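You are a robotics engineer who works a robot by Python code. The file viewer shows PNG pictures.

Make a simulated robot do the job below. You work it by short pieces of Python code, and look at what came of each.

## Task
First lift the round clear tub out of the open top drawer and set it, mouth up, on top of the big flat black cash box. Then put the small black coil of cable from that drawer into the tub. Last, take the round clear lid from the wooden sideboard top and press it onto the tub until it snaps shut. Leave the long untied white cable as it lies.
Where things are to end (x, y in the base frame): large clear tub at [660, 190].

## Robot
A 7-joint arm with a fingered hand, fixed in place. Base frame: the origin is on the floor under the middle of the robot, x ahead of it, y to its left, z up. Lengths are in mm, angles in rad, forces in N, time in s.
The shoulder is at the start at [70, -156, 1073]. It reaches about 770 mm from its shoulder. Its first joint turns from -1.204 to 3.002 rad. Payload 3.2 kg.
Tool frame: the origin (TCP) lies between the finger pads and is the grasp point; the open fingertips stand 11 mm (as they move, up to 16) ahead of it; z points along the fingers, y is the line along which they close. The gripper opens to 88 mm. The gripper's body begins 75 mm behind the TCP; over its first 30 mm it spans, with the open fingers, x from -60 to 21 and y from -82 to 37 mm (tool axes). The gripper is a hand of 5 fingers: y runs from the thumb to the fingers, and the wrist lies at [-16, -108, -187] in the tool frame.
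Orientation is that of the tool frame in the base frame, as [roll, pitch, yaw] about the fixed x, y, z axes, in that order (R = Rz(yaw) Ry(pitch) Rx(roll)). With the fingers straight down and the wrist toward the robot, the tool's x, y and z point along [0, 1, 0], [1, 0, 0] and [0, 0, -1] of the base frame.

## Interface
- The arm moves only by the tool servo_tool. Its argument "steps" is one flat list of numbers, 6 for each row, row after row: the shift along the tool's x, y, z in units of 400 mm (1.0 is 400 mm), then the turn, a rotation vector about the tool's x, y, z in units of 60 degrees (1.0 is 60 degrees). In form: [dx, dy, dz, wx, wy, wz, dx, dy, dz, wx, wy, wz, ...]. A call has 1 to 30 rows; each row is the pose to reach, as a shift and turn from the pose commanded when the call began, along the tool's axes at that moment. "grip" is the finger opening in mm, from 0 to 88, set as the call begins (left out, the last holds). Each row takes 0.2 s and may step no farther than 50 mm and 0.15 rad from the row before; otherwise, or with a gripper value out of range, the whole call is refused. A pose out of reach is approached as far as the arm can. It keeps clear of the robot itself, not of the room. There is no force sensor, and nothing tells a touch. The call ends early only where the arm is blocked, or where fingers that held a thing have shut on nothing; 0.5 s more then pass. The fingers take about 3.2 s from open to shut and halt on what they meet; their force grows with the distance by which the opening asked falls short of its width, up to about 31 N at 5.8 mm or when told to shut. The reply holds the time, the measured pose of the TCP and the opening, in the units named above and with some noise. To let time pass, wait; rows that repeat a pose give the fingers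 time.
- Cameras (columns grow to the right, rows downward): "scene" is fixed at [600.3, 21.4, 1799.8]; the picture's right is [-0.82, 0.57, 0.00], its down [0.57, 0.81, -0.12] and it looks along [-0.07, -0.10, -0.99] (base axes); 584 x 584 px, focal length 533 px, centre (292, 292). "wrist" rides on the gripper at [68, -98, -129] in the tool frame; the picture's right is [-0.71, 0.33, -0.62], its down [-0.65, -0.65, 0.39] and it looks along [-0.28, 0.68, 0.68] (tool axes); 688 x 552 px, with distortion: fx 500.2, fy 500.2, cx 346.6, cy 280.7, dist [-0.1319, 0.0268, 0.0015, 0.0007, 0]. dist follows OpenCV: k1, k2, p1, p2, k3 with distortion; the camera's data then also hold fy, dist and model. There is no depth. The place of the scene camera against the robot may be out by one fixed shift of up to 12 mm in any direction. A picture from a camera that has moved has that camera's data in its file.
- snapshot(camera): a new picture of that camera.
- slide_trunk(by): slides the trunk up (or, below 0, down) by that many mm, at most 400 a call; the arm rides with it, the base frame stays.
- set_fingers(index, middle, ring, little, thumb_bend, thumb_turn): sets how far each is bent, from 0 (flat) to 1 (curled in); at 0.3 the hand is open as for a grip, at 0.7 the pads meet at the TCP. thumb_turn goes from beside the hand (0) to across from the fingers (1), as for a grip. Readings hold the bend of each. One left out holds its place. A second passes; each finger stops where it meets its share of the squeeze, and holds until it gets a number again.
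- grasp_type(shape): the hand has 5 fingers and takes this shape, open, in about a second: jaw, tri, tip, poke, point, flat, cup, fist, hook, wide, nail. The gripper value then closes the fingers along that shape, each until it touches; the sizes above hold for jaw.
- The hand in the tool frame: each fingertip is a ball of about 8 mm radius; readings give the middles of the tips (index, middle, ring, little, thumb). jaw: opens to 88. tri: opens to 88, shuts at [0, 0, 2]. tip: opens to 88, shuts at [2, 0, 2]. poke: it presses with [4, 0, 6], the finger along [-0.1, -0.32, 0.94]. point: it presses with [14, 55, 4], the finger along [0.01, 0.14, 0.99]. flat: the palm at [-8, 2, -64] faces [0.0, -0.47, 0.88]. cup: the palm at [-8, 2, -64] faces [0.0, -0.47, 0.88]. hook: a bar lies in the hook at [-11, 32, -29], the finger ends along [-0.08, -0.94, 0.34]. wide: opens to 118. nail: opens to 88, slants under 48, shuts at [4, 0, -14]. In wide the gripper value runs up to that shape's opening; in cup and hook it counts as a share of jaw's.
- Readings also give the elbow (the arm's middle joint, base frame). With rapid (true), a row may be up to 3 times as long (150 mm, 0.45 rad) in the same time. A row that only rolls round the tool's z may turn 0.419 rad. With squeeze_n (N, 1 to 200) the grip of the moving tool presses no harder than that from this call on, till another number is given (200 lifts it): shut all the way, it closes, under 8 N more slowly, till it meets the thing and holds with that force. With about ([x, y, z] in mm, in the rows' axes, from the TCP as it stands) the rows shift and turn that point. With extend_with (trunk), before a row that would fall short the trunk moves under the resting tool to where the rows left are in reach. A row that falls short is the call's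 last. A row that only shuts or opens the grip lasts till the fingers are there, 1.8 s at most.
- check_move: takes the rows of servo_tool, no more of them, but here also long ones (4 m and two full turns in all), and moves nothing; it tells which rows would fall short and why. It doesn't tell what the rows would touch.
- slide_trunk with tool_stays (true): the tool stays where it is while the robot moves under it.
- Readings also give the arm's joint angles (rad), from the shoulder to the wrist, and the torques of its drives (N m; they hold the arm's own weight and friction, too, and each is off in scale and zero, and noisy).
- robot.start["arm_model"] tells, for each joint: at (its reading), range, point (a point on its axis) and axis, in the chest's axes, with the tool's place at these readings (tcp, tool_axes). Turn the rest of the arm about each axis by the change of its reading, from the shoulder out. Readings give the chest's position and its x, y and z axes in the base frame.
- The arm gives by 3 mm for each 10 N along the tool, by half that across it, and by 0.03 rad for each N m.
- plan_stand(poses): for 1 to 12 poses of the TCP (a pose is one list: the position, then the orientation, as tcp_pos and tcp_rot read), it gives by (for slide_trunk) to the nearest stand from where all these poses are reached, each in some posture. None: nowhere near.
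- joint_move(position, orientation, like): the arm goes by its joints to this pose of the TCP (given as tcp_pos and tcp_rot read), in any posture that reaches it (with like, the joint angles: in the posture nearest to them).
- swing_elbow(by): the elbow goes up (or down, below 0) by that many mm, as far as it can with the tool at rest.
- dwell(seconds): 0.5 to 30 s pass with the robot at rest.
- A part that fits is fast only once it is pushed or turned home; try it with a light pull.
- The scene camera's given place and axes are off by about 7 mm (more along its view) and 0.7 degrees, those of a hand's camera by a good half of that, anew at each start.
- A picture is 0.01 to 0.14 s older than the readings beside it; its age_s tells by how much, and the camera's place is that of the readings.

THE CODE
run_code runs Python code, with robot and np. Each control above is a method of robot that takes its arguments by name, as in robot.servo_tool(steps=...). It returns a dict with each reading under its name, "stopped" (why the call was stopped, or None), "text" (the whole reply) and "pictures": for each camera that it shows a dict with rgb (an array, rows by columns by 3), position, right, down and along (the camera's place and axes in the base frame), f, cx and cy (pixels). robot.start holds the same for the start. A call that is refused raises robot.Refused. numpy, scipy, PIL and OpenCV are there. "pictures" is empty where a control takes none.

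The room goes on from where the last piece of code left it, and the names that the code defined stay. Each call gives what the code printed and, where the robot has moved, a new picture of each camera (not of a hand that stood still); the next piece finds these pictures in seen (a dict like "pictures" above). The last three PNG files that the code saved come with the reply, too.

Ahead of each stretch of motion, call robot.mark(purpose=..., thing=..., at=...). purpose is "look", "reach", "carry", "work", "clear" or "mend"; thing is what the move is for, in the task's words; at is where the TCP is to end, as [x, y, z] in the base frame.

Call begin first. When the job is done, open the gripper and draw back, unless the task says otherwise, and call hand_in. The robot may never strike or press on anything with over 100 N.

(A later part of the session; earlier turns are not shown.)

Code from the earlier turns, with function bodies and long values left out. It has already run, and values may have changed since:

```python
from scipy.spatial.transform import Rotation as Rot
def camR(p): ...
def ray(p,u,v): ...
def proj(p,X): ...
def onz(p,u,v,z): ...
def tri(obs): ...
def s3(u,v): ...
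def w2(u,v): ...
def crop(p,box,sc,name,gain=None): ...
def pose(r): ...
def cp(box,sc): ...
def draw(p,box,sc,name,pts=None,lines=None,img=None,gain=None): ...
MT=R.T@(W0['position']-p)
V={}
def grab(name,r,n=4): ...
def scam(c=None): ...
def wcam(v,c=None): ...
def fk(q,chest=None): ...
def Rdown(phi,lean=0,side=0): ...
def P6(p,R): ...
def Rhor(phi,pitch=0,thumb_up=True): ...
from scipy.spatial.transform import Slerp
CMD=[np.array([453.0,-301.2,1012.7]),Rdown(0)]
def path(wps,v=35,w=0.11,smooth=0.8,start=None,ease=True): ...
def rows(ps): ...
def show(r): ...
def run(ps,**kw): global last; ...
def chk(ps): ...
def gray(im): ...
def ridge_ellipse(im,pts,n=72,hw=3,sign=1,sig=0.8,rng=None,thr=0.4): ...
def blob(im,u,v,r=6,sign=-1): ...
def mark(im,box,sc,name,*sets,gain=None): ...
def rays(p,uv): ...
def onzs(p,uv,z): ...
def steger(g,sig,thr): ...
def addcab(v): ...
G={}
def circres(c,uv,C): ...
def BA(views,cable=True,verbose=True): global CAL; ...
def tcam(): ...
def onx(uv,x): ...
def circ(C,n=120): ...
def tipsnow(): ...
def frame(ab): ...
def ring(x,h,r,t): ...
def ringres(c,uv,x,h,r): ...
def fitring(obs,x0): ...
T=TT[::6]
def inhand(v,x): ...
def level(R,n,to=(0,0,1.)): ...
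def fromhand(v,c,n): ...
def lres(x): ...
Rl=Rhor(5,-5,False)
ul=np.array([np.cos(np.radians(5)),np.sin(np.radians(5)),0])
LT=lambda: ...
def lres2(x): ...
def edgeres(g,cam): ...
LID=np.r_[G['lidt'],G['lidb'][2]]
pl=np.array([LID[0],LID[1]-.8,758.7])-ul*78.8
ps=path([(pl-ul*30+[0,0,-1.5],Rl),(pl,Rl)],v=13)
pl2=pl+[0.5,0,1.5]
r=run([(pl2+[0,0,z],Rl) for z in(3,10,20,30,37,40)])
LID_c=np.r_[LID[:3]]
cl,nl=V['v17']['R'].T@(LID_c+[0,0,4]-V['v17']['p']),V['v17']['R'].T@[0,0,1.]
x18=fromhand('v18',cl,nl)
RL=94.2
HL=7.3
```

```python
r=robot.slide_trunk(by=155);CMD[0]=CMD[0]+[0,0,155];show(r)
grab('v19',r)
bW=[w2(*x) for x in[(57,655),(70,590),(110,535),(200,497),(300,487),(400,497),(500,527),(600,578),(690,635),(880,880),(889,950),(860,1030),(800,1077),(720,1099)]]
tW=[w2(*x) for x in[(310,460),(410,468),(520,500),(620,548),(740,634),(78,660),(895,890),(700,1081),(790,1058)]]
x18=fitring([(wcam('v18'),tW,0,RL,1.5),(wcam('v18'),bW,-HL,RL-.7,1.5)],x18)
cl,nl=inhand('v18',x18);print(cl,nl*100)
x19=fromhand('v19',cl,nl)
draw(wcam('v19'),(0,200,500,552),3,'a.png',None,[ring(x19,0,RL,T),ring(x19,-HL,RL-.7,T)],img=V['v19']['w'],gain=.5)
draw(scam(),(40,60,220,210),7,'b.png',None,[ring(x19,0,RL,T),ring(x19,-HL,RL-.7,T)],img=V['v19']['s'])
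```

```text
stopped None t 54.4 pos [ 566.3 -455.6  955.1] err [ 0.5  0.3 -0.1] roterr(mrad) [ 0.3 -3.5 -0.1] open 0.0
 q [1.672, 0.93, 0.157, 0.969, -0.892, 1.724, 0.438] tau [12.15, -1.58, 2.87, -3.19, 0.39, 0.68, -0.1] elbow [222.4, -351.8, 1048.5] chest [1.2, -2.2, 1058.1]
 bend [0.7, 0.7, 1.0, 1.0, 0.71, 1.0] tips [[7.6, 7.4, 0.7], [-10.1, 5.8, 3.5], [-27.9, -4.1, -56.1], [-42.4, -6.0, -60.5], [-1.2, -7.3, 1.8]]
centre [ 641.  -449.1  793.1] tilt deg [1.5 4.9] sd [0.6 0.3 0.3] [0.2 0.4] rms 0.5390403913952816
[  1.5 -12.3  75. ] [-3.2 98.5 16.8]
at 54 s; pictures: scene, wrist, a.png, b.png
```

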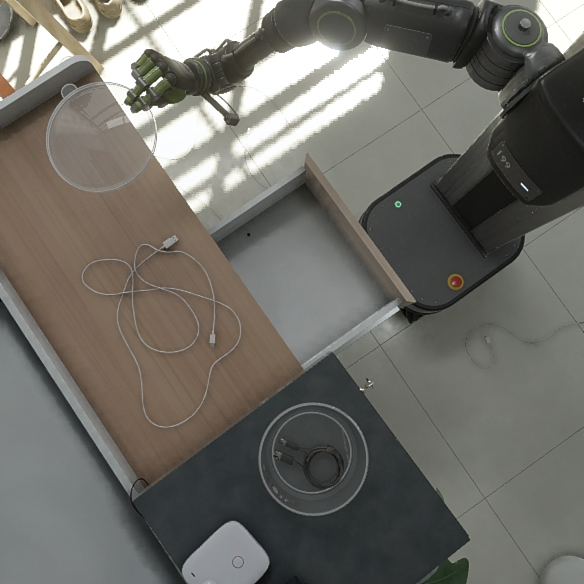

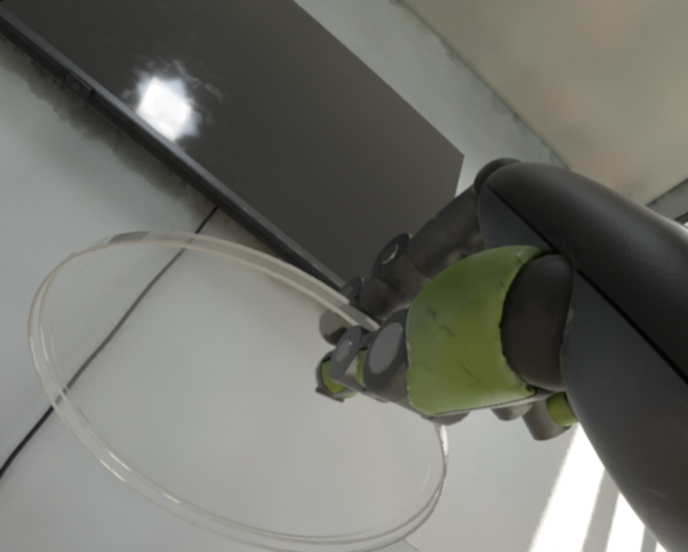

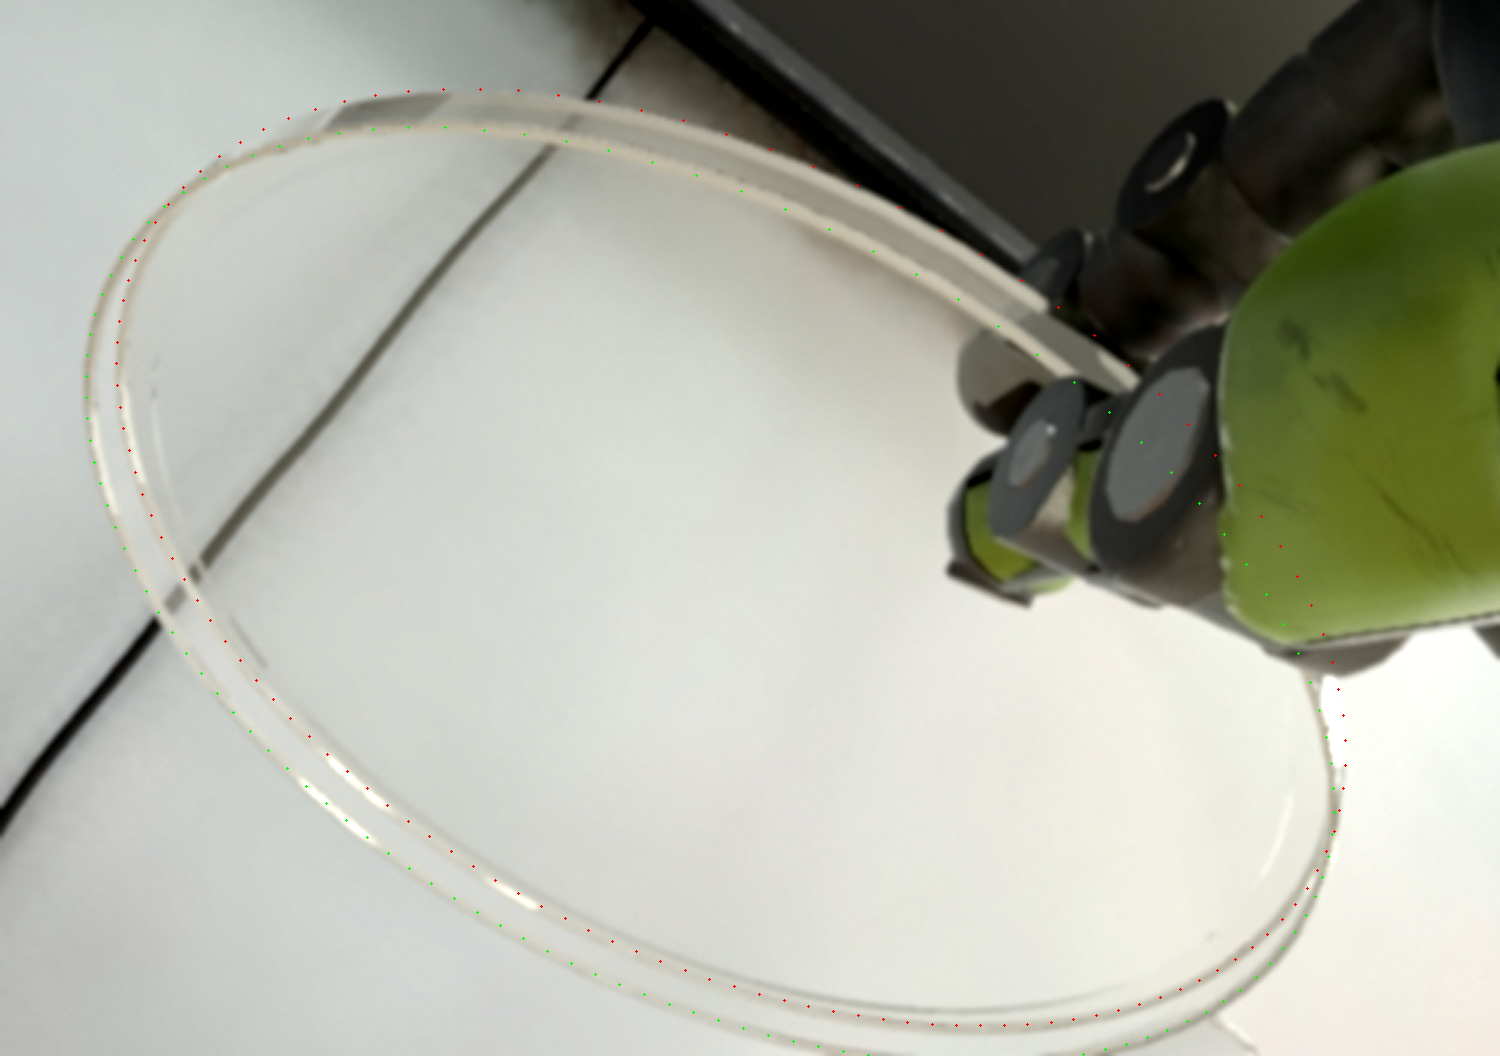

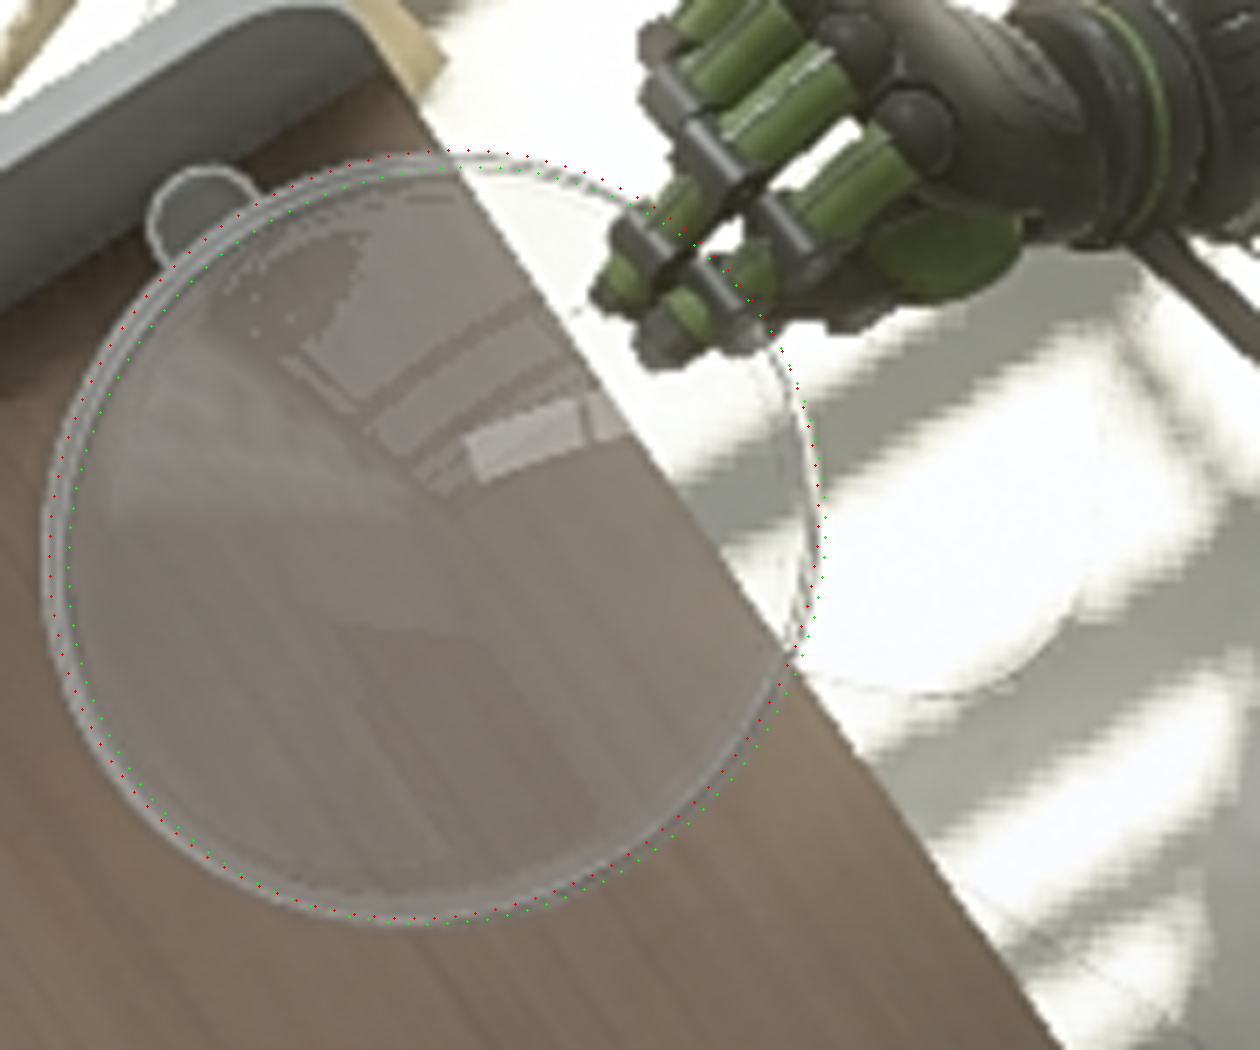

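```python
TC=G['rim2'][:2].copy();ZR=906.3
ph=15;uh=np.array([np.cos(np.radians(ph)),np.sin(np.radians(ph)),0]);lh=np.cross([0,0,1],uh)
Rq=level(Rhor(ph,-10,False),nl)
pq=np.r_[TC,ZR+HL]-30*uh-Rq@cl;print(pq)
Rm=Slerp([0,1],Rot.from_matrix([Rl,Rq]))
wp=[([585,-200,975],Rm(.6).as_matrix()),(pq+[5,-70,48],Rq),(pq+[0,0,16],Rq)]
ps=path(wp,v=32,smooth=1.5);chk(ps+[(pq,Rq)])
print(pq+Rq@[-16,-108,-187],pq+Rq@MT)
```

```text
[557.3 161.2 913.2]
23 every row is in reach
fingertips at the last pose, as now bent (base frame): [[555.0, 169.0, 920.0], [563.0, 152.0, 919.0], [513.0, 120.0, 900.0], [513.0, 105.0, 898.0], [561.0, 161.0, 906.0]]
[402.1  98.5 775.8] [434.4 195.7 792.7]
at 54 s; pictures: scene, wrist
```

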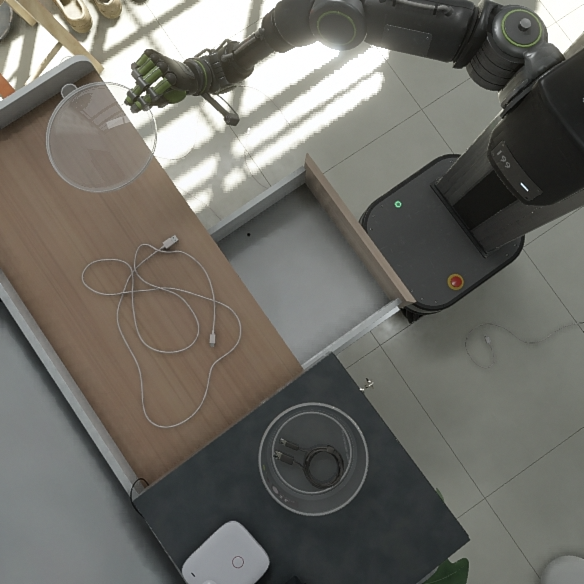

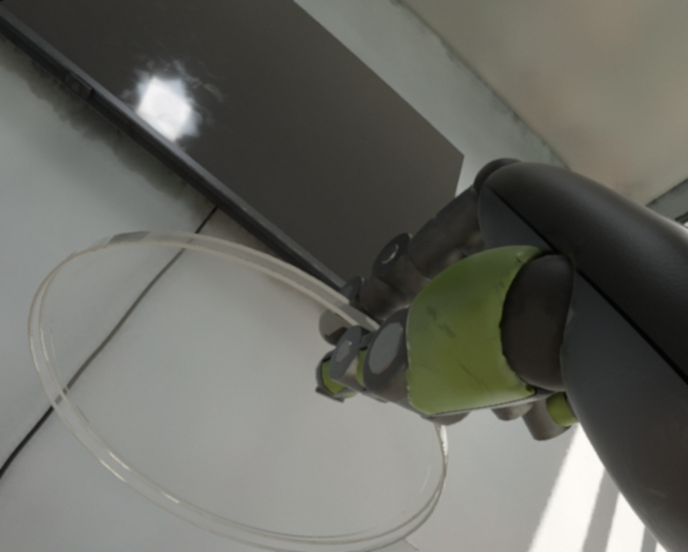

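```python
robot.mark(purpose='carry',thing='round clear lid',at=[float(x) for x in pq])
r=run(ps)
grab('v20',r)
x20=fromhand('v20',cl,nl);print(x20[:3],np.degrees(x20[3:]))
def both(v,x,box=(0,200,500,552)):
    L=[ring(x,0,RL,T),ring(x,-HL,RL-.7,T),circ(G['rim2'])]
    draw(wcam(v),box,3,'a.png',None,L,img=V[v]['w'],gain=.5)
    draw(scam(),(240,350,420,530),8,'b.png',None,L,img=V[v]['s'])
both('v20',x20)
```

```text
stopped None t 60.0 pos [557.1 162.  927. ] err [-0.2  0.8 -2.2] roterr(mrad) [0.7 3.8 0.2] open 0.0
 q [1.372, -0.106, 0.826, 1.131, -0.82, 1.77, -0.717] tau [14.48, -1.61, 5.09, -0.67, -0.27, 0.64, -0.01] elbow [306.0, -109.9, 992.3] chest [0.3, -0.3, 1059.4]
 bend [0.7, 0.7, 1.0, 1.0, 0.71, 1.0] tips [[7.6, 7.4, 0.7], [-9.9, 5.3, 4.3], [-27.4, -3.7, -55.9], [-42.7, -5.4, -60.0], [-1.2, -7.3, 1.8]]
[629.  181.5 929.5] [0.1 0.2]
at 60 s; pictures: scene, wrist, a.png, b.png
```

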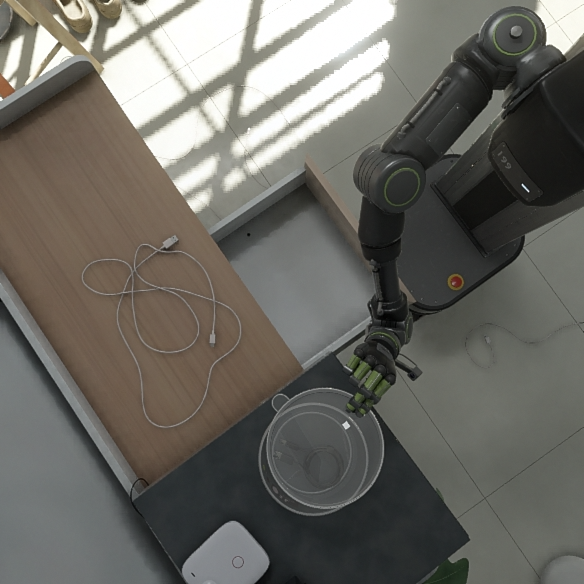

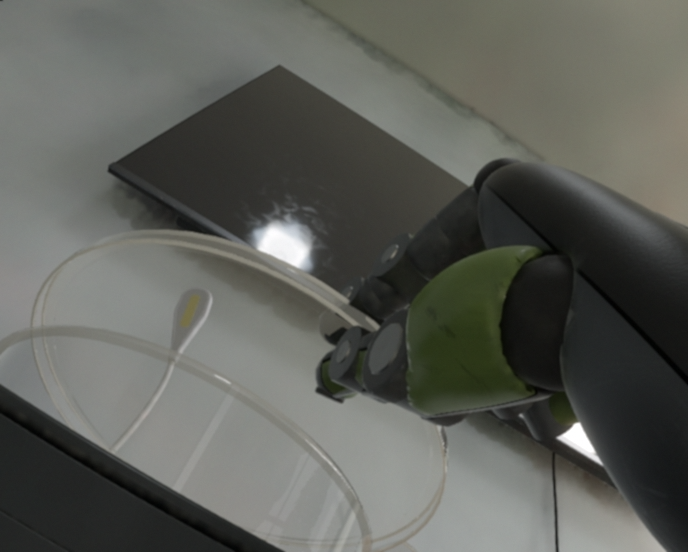

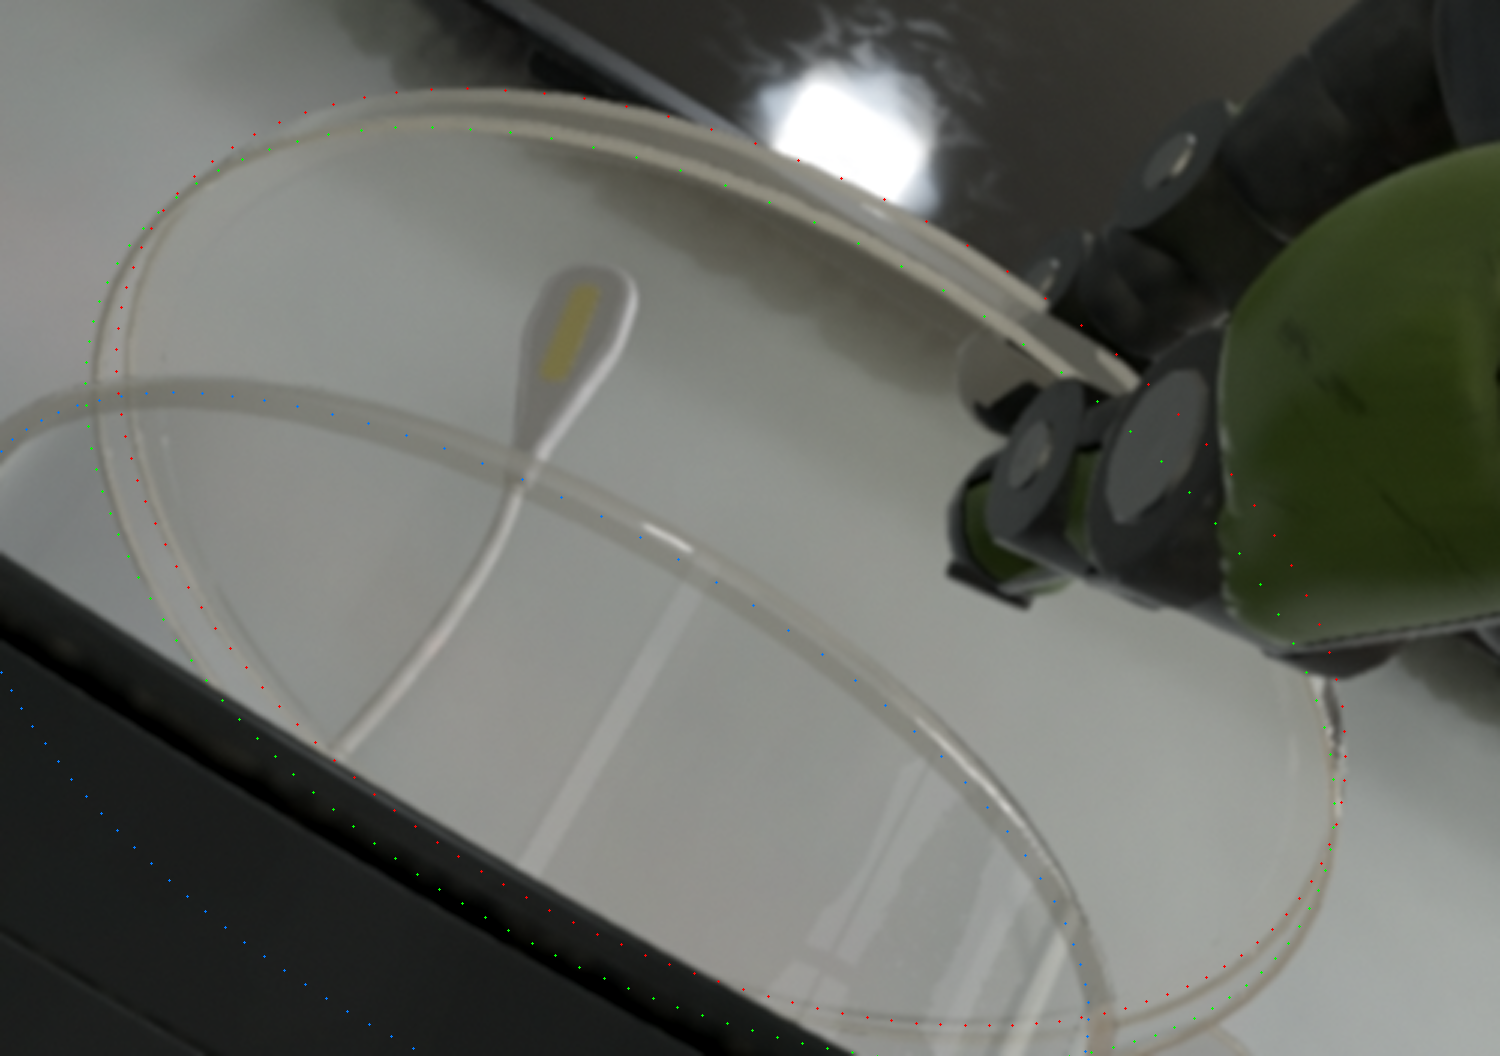

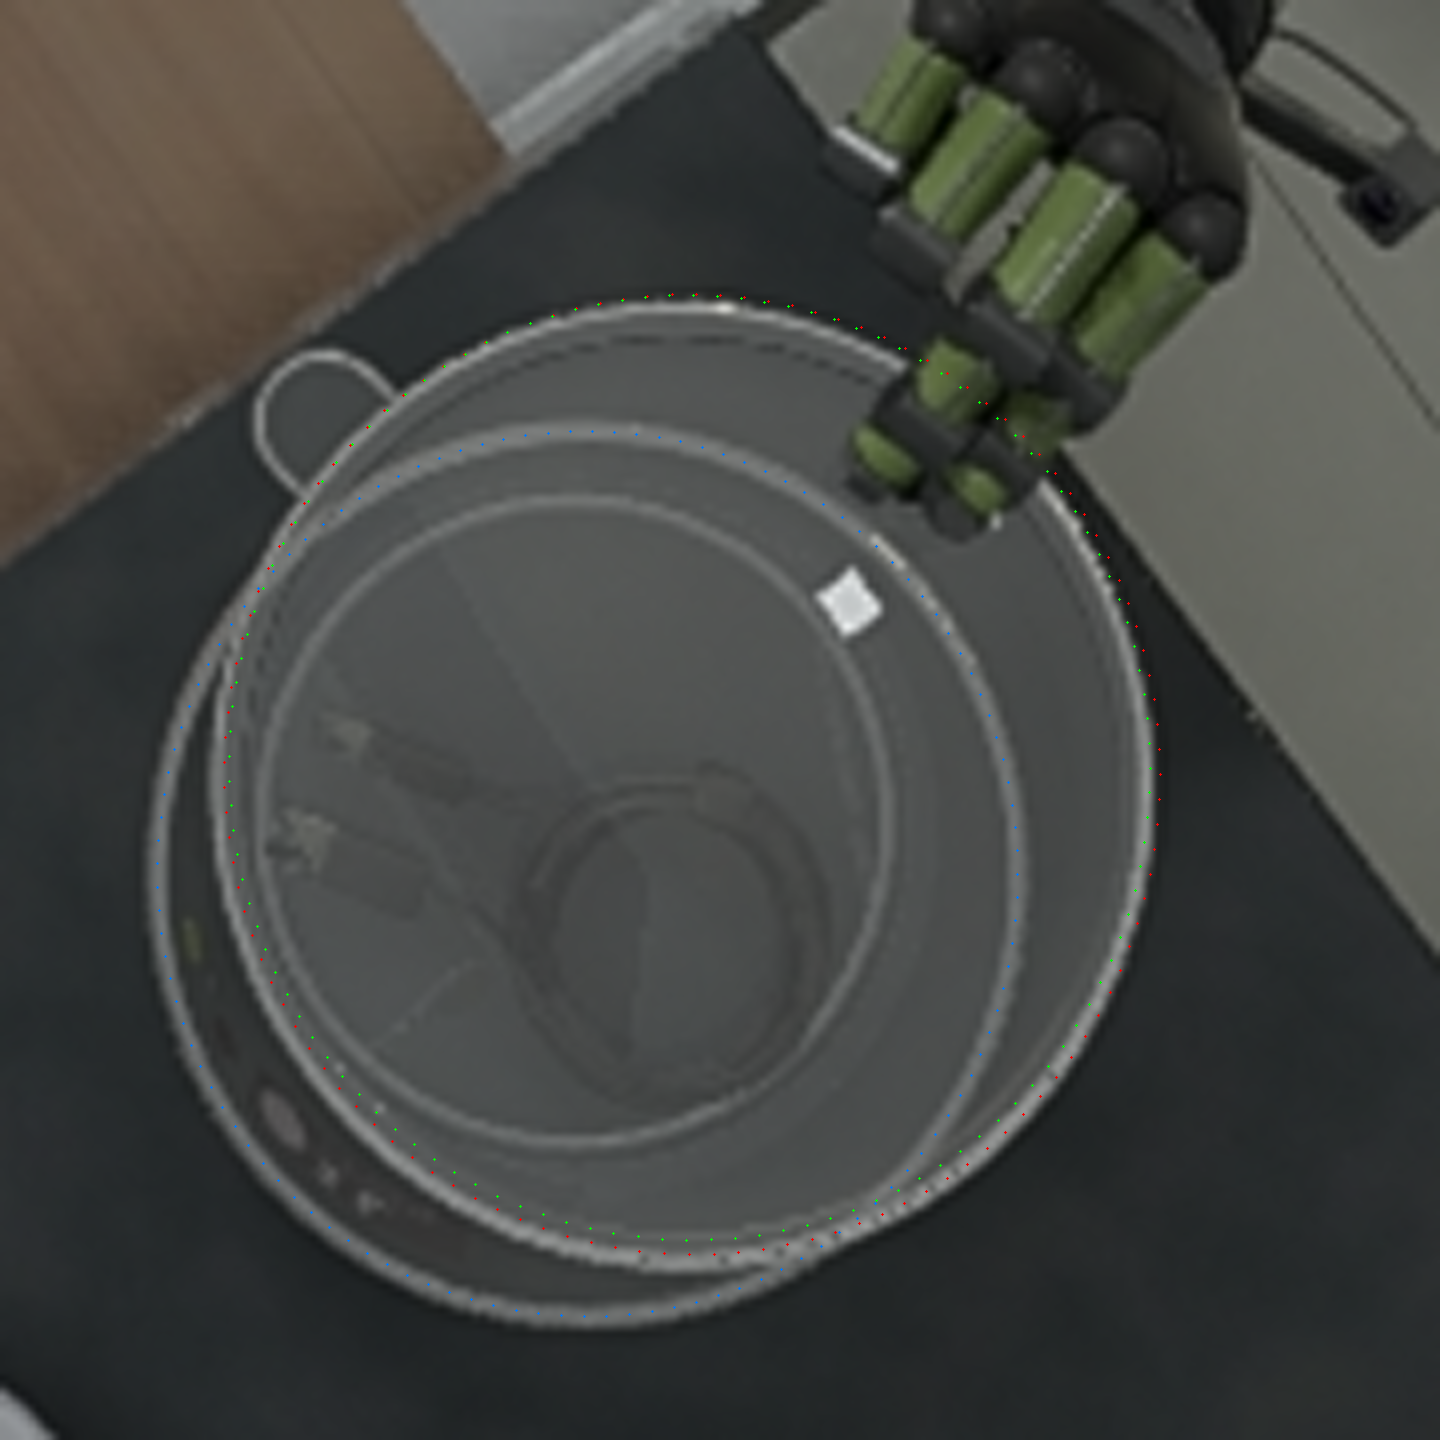

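```python
print(np.mean([V[v]['Rr'].T@(V[v].get('p0',V[v]['p'])-V[v]['pr']) for v in V],0),np.std([V[v]['Rr'].T@(V[v].get('p0',V[v]['p'])-V[v]['pr']) for v in V],0))
r=run([(pq+[0,0,z],Rq) for z in(13,8,4,1.5,0)])
grab('v21',r)
x21=fromhand('v21',cl,nl);print(x21[:3],np.degrees(x21[3:]))
both('v21',x21)
```

```text
[-0.8  0.2 -1.5] [1.  1.1 1. ]
stopped None t 61.3 pos [557.  160.7 912.1] err [-0.3 -0.5 -1.1] roterr(mrad) [-0.   2.5  3.2] open 0.0
 q [1.321, -0.129, 0.805, 1.059, -0.827, 1.772, -0.686] tau [13.24, -2.24, 4.73, -0.71, -0.2, 0.66, -0.04] elbow [299.8, -105.0, 980.9] chest [0.2, -0.1, 1059.5]
 bend [0.7, 0.7, 1.0, 1.0, 0.71, 1.0] tips [[7.6, 7.4, 0.7], [-9.9, 5.3, 4.3], [-27.4, -3.7, -55.9], [-42.7, -5.4, -60.0], [-1.2, -7.3, 1.8]]
[629.3 181.1 913.6] [0.1 0.2]
at 61 s; pictures: scene, wrist, a.png, b.png
```

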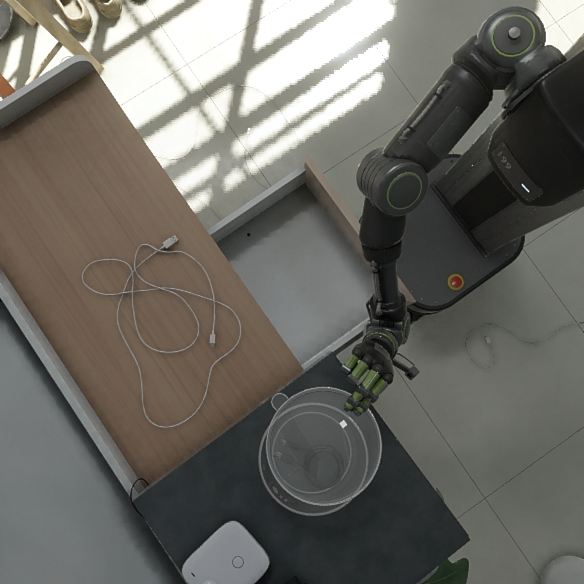

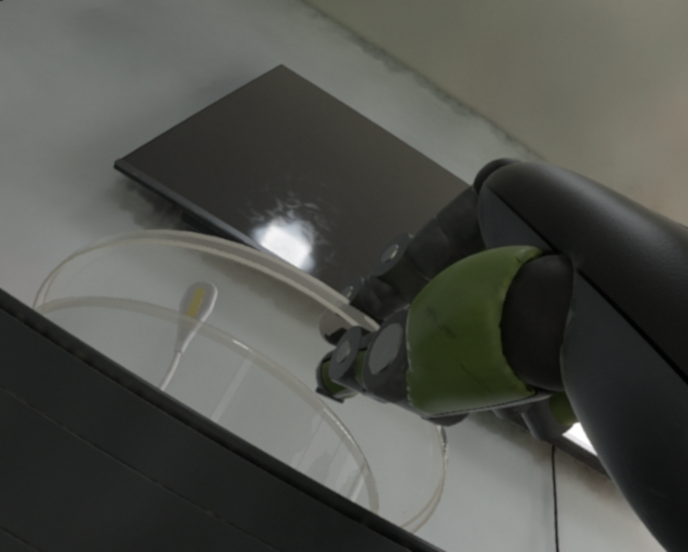

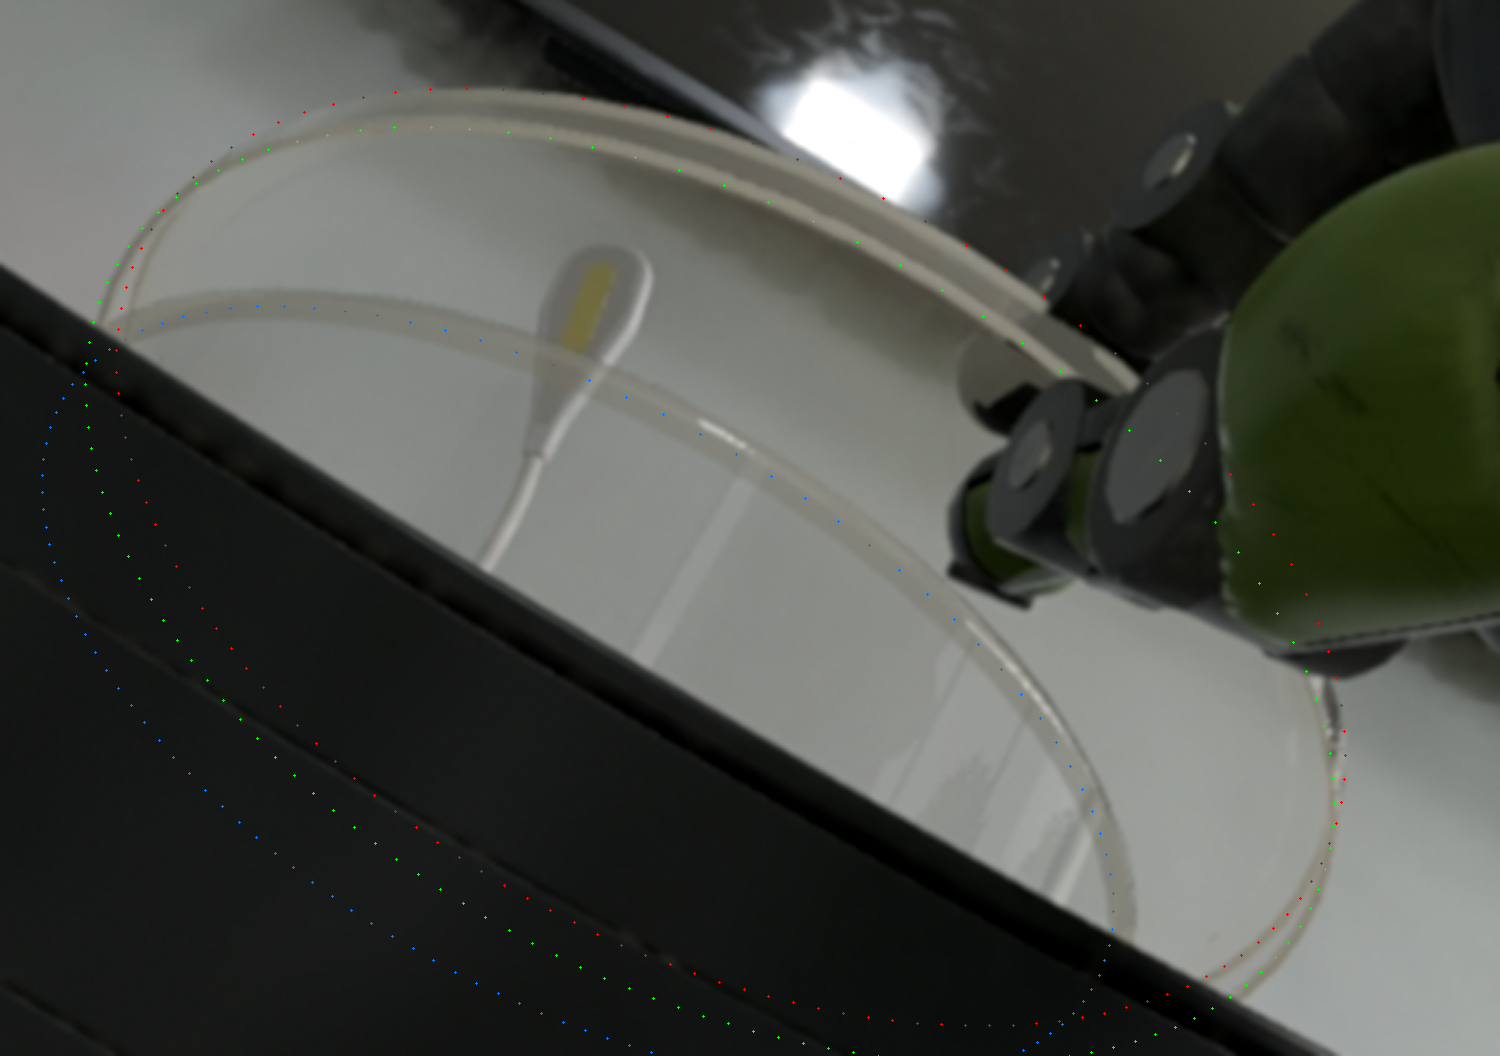

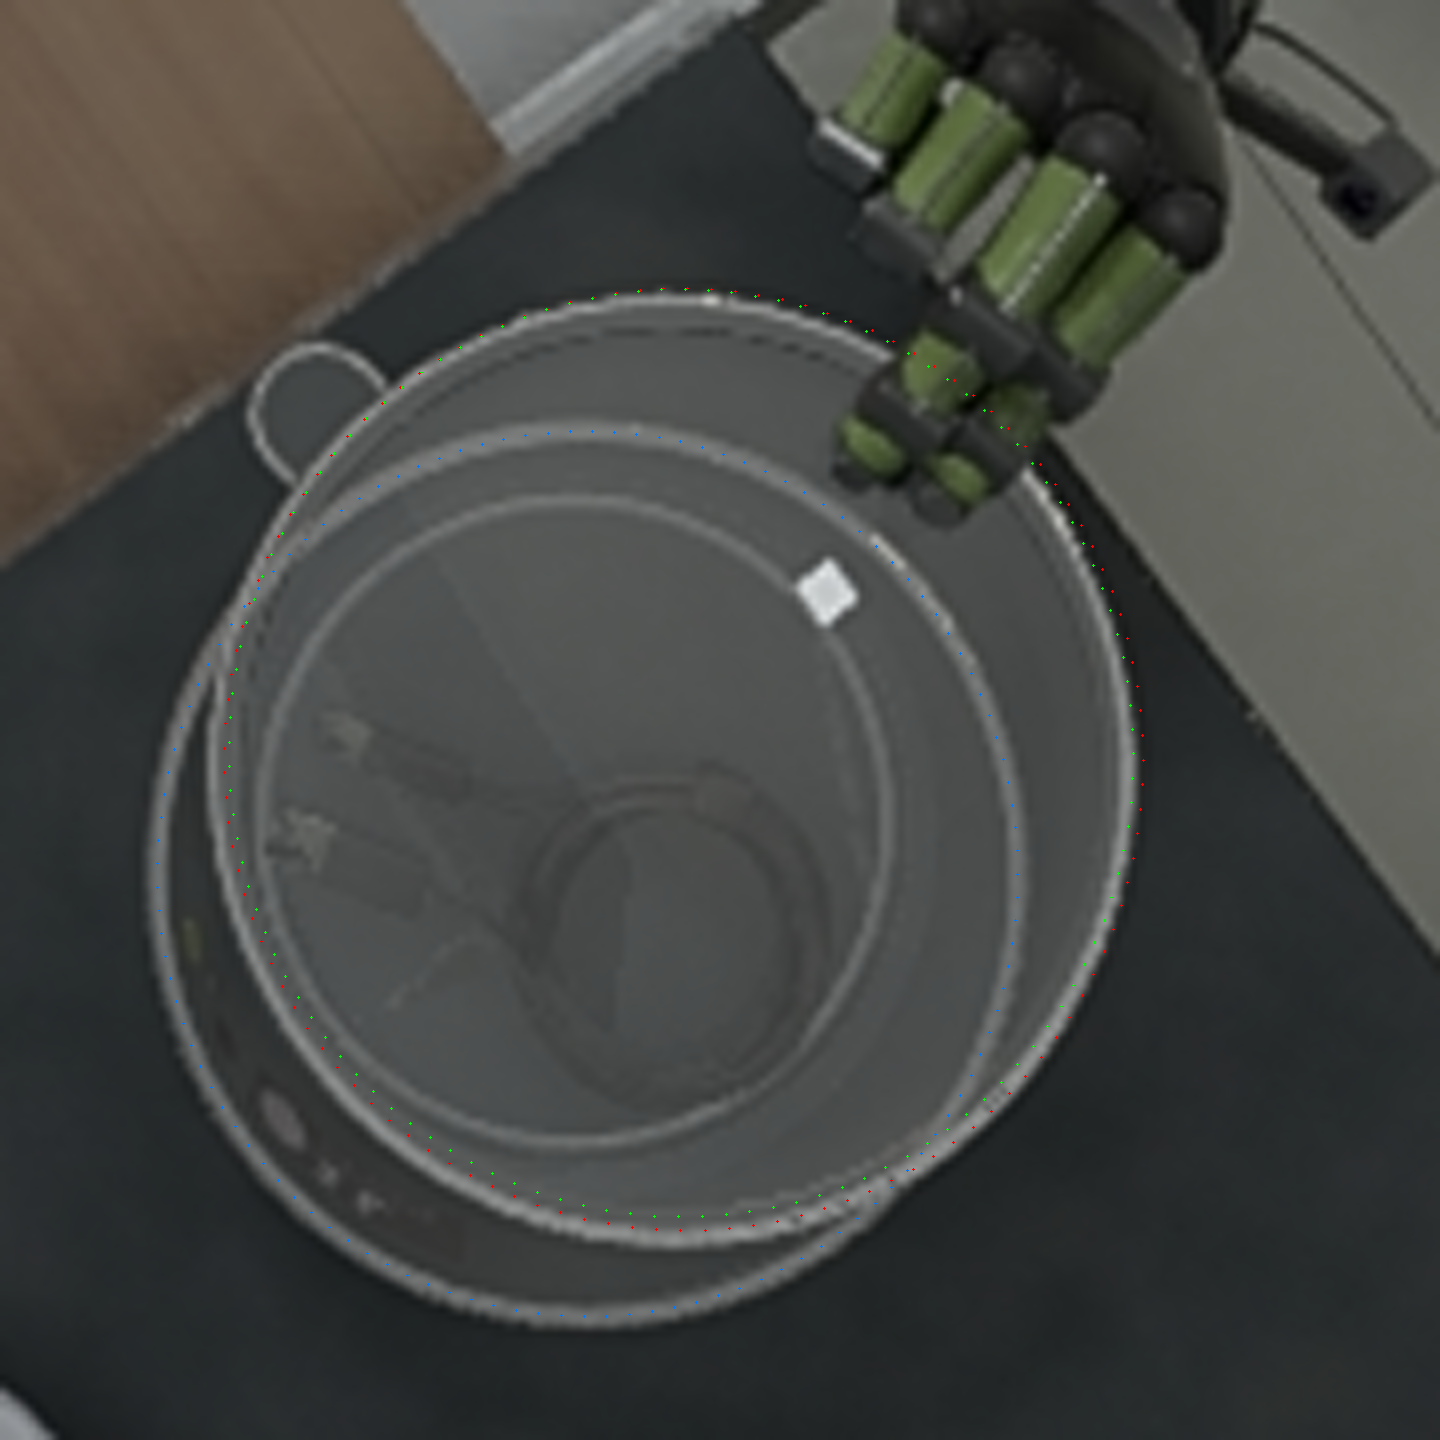

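```python
robot.mark(purpose='clear',thing='round clear lid',at=[float(x) for x in pq-uh*42+[0,0,-4]])
r=run([(pq,Rq)],grip=36)
grab('v22',r)
both('v22',x21);print(tipsnow())
```

```text
stopped None t 62.9 pos [557.1 160.4 912.1] err [-0.2 -0.8 -1.1] roterr(mrad) [-0.   2.5  3.2] open 34.7
 q [1.321, -0.129, 0.806, 1.059, -0.827, 1.772, -0.686] tau [13.75, -2.99, 4.95, -0.8, -0.19, 0.63, -0.05] elbow [303.4, -102.1, 979.3] chest [0.2, -0.2, 1059.5]
 bend [0.54, 0.54, 0.96, 0.97, 0.55, 1.0] tips [[8.7, 24.9, 3.0], [-8.5, 25.7, 3.2], [-28.2, -4.5, -48.8], [-43.0, -7.2, -53.0], [-0.1, -26.2, 3.4]]
[[  8.6  23.9   3.2]
 [ -9.2  25.3   3.8]
 [-27.8  -5.1 -47.7]
 [-42.2  -7.8 -52.1]
 [ -0.4 -27.1   3.1]]
at 63 s; pictures: scene, wrist, a.png, b.png
```

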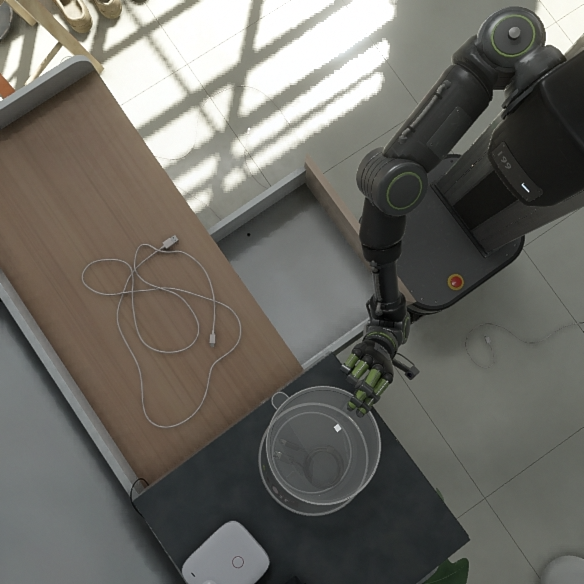

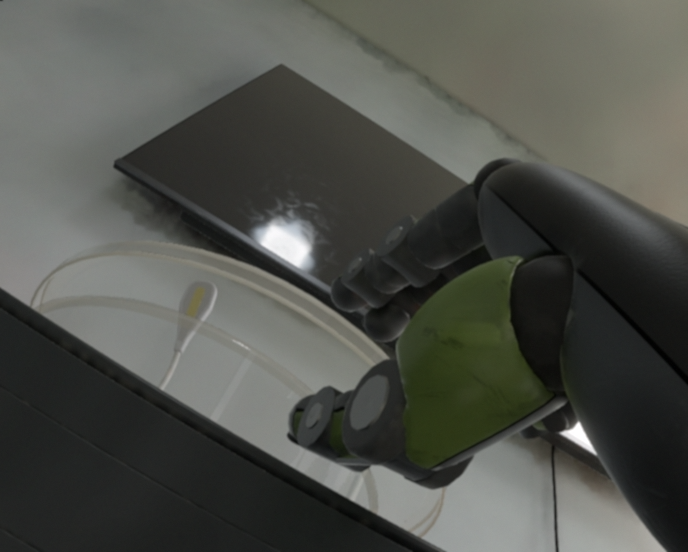

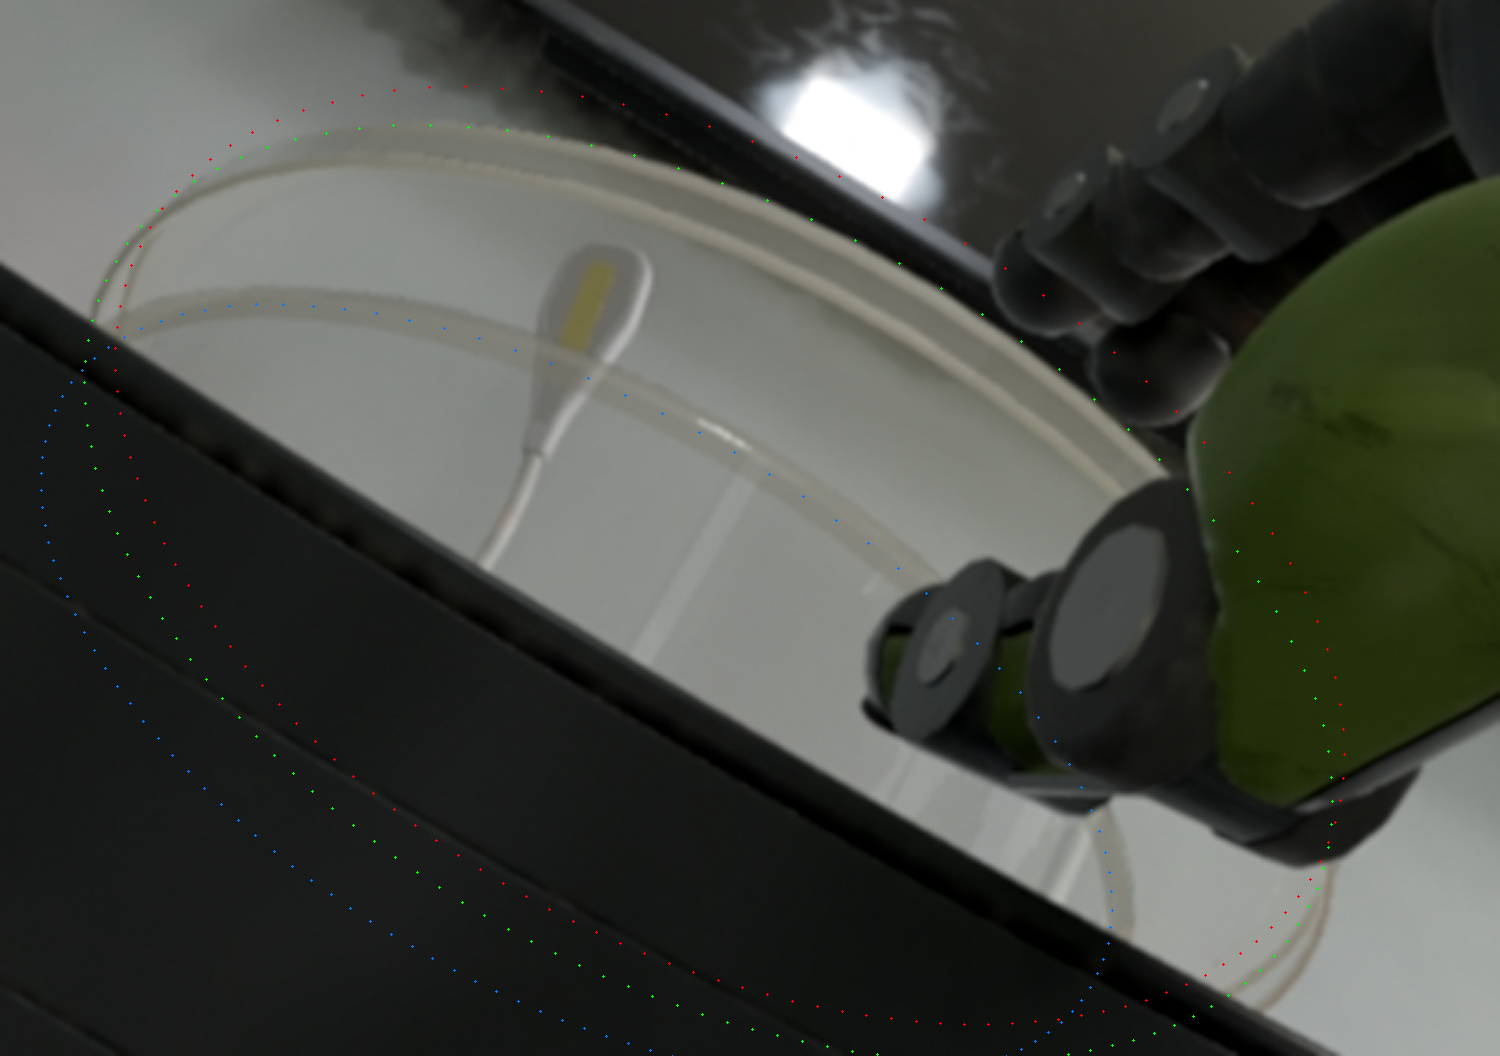

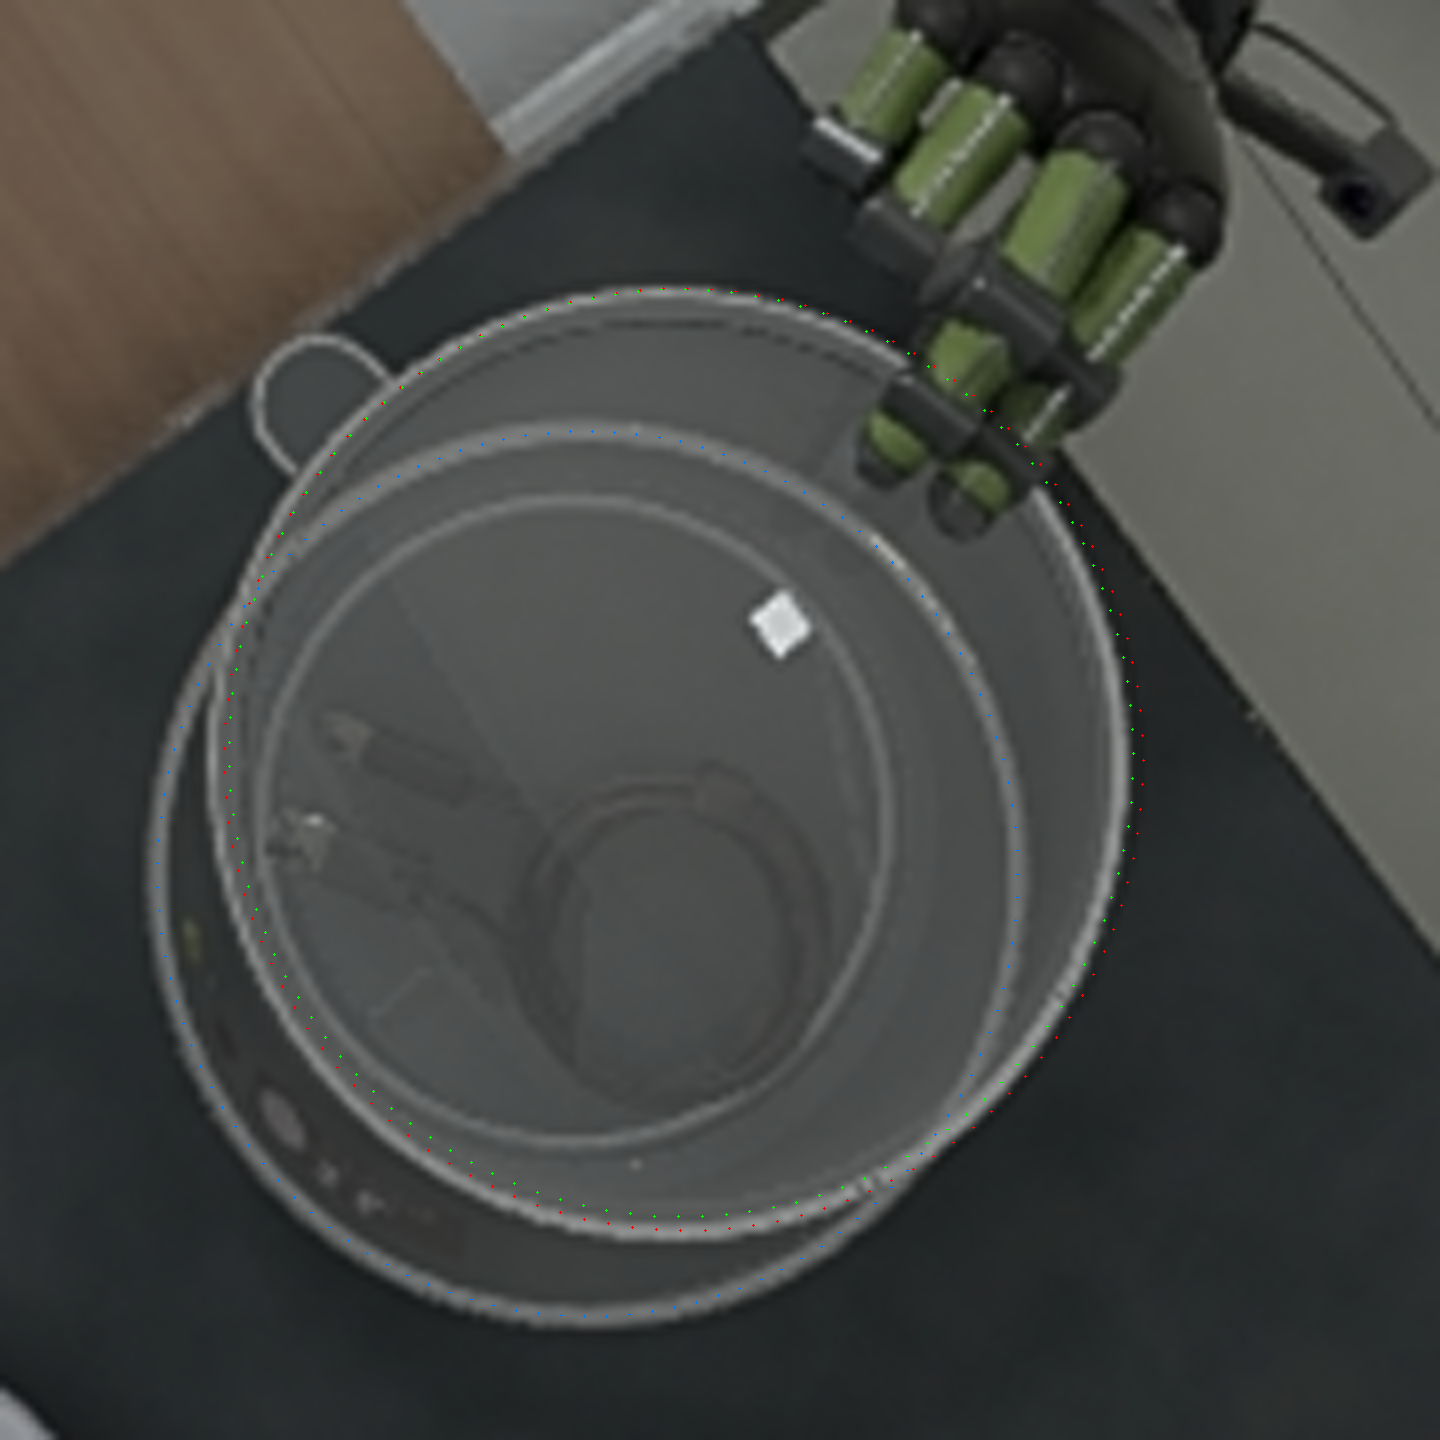

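```python
th=np.array([0,-26.2,3.4]);t0=pq+Rq@th
def byt(t,R): return (t-R@th,R)
Rk=Rdown(ph,28)
wp=[byt(t0-uh*10+[0,0,-3],Rhor(ph,0,False)),byt(t0-uh*42+[0,0,-3],Rhor(ph,16,False)),(np.r_[TC,930]-uh*148,Rk)]
ps=path(wp,v=20,w=.11,smooth=.6);chk(ps)
for p,R in ps:
    f=lambda t:np.r_[(p+R@np.array(t)-np.r_[TC,0])@uh,(p+R@np.array(t))[2]]
    w=p+R@[-16,-108,-187];print('thumb',f(th),'IP',f([0,-35,-15]),'tip',f([0,25,3]),'ringPIP',f([-28,8,-30]),'wrist-corner',round(np.linalg.norm(w-[337,min(w[1],90),735])))
```

```text
14 every row is in reach
fingertips at the last pose, as now bent (base frame): [[537.0, 166.0, 938.0], [543.0, 149.0, 939.0], [499.0, 118.0, 970.0], [498.0, 103.0, 973.0], [496.0, 146.0, 914.0]]
thumb [-99.7 887.4] IP [-116.7  876.1] tip [-107.5  938. ] ringPIP [-137.7  917.2] wrist-corner 76
thumb [-104.1  886.1] IP [-121.9  876. ] tip [-108.1  937.1] ringPIP [-139.8  918.2] wrist-corner 75
thumb [-112.4  884.9] IP [-131.1  876.7] tip [-111.1  936.1] ringPIP [-144.7  920.2] wrist-corner 81
thumb [-124.2  884.7] IP [-143.7  878.5] tip [-117.5  935.4] ringPIP [-152.6  923.2] wrist-corner 96
thumb [-135.9  884.9] IP [-155.9  880.9] tip [-123.9  934.7] ringPIP [-160.   926.2] wrist-corner 117
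thumb [-143.1  886.9] IP [-163.4  885. ] tip [-126.   935.2] ringPIP [-162.8  930.5] wrist-corner 141
thumb [-147.3  890.2] IP [-167.7  890.4] tip [-125.2  936.3] ringPIP [-162.3  935.6] wrist-corner 166
thumb [-151.5  893.7] IP [-171.7  896. ] tip [-124.6  937.3] ringPIP [-161.6  940.4] wrist-corner 191
thumb [-155.4  897.5] IP [-175.4  901.9] tip [-124.1  938. ] ringPIP [-160.6  945. ] wrist-corner 216
thumb [-159.3  901.5] IP [-178.6  908. ] tip [-123.9  938.5] ringPIP [-159.4  949.3] wrist-corner 241
thumb [-163.   905.8] IP [-181.5  914.3] tip [-123.9  938.8] ringPIP [-158.1  953.3] wrist-corner 265
thumb [-166.4  910.2] IP [-184.   920.6] tip [-124.1  939. ] ringPIP [-156.6  957. ] wrist-corner 288
thumb [-168.8  913.6] IP [-185.5  925.3] tip [-124.4  939.1] ringPIP [-155.4  959.5] wrist-corner 304
thumb [-169.5  914.7] IP [-185.9  926.8] tip [-124.5  939.1] ringPIP [-155.   960.2] wrist-corner 309
at 63 s; pictures: scene, wrist
```

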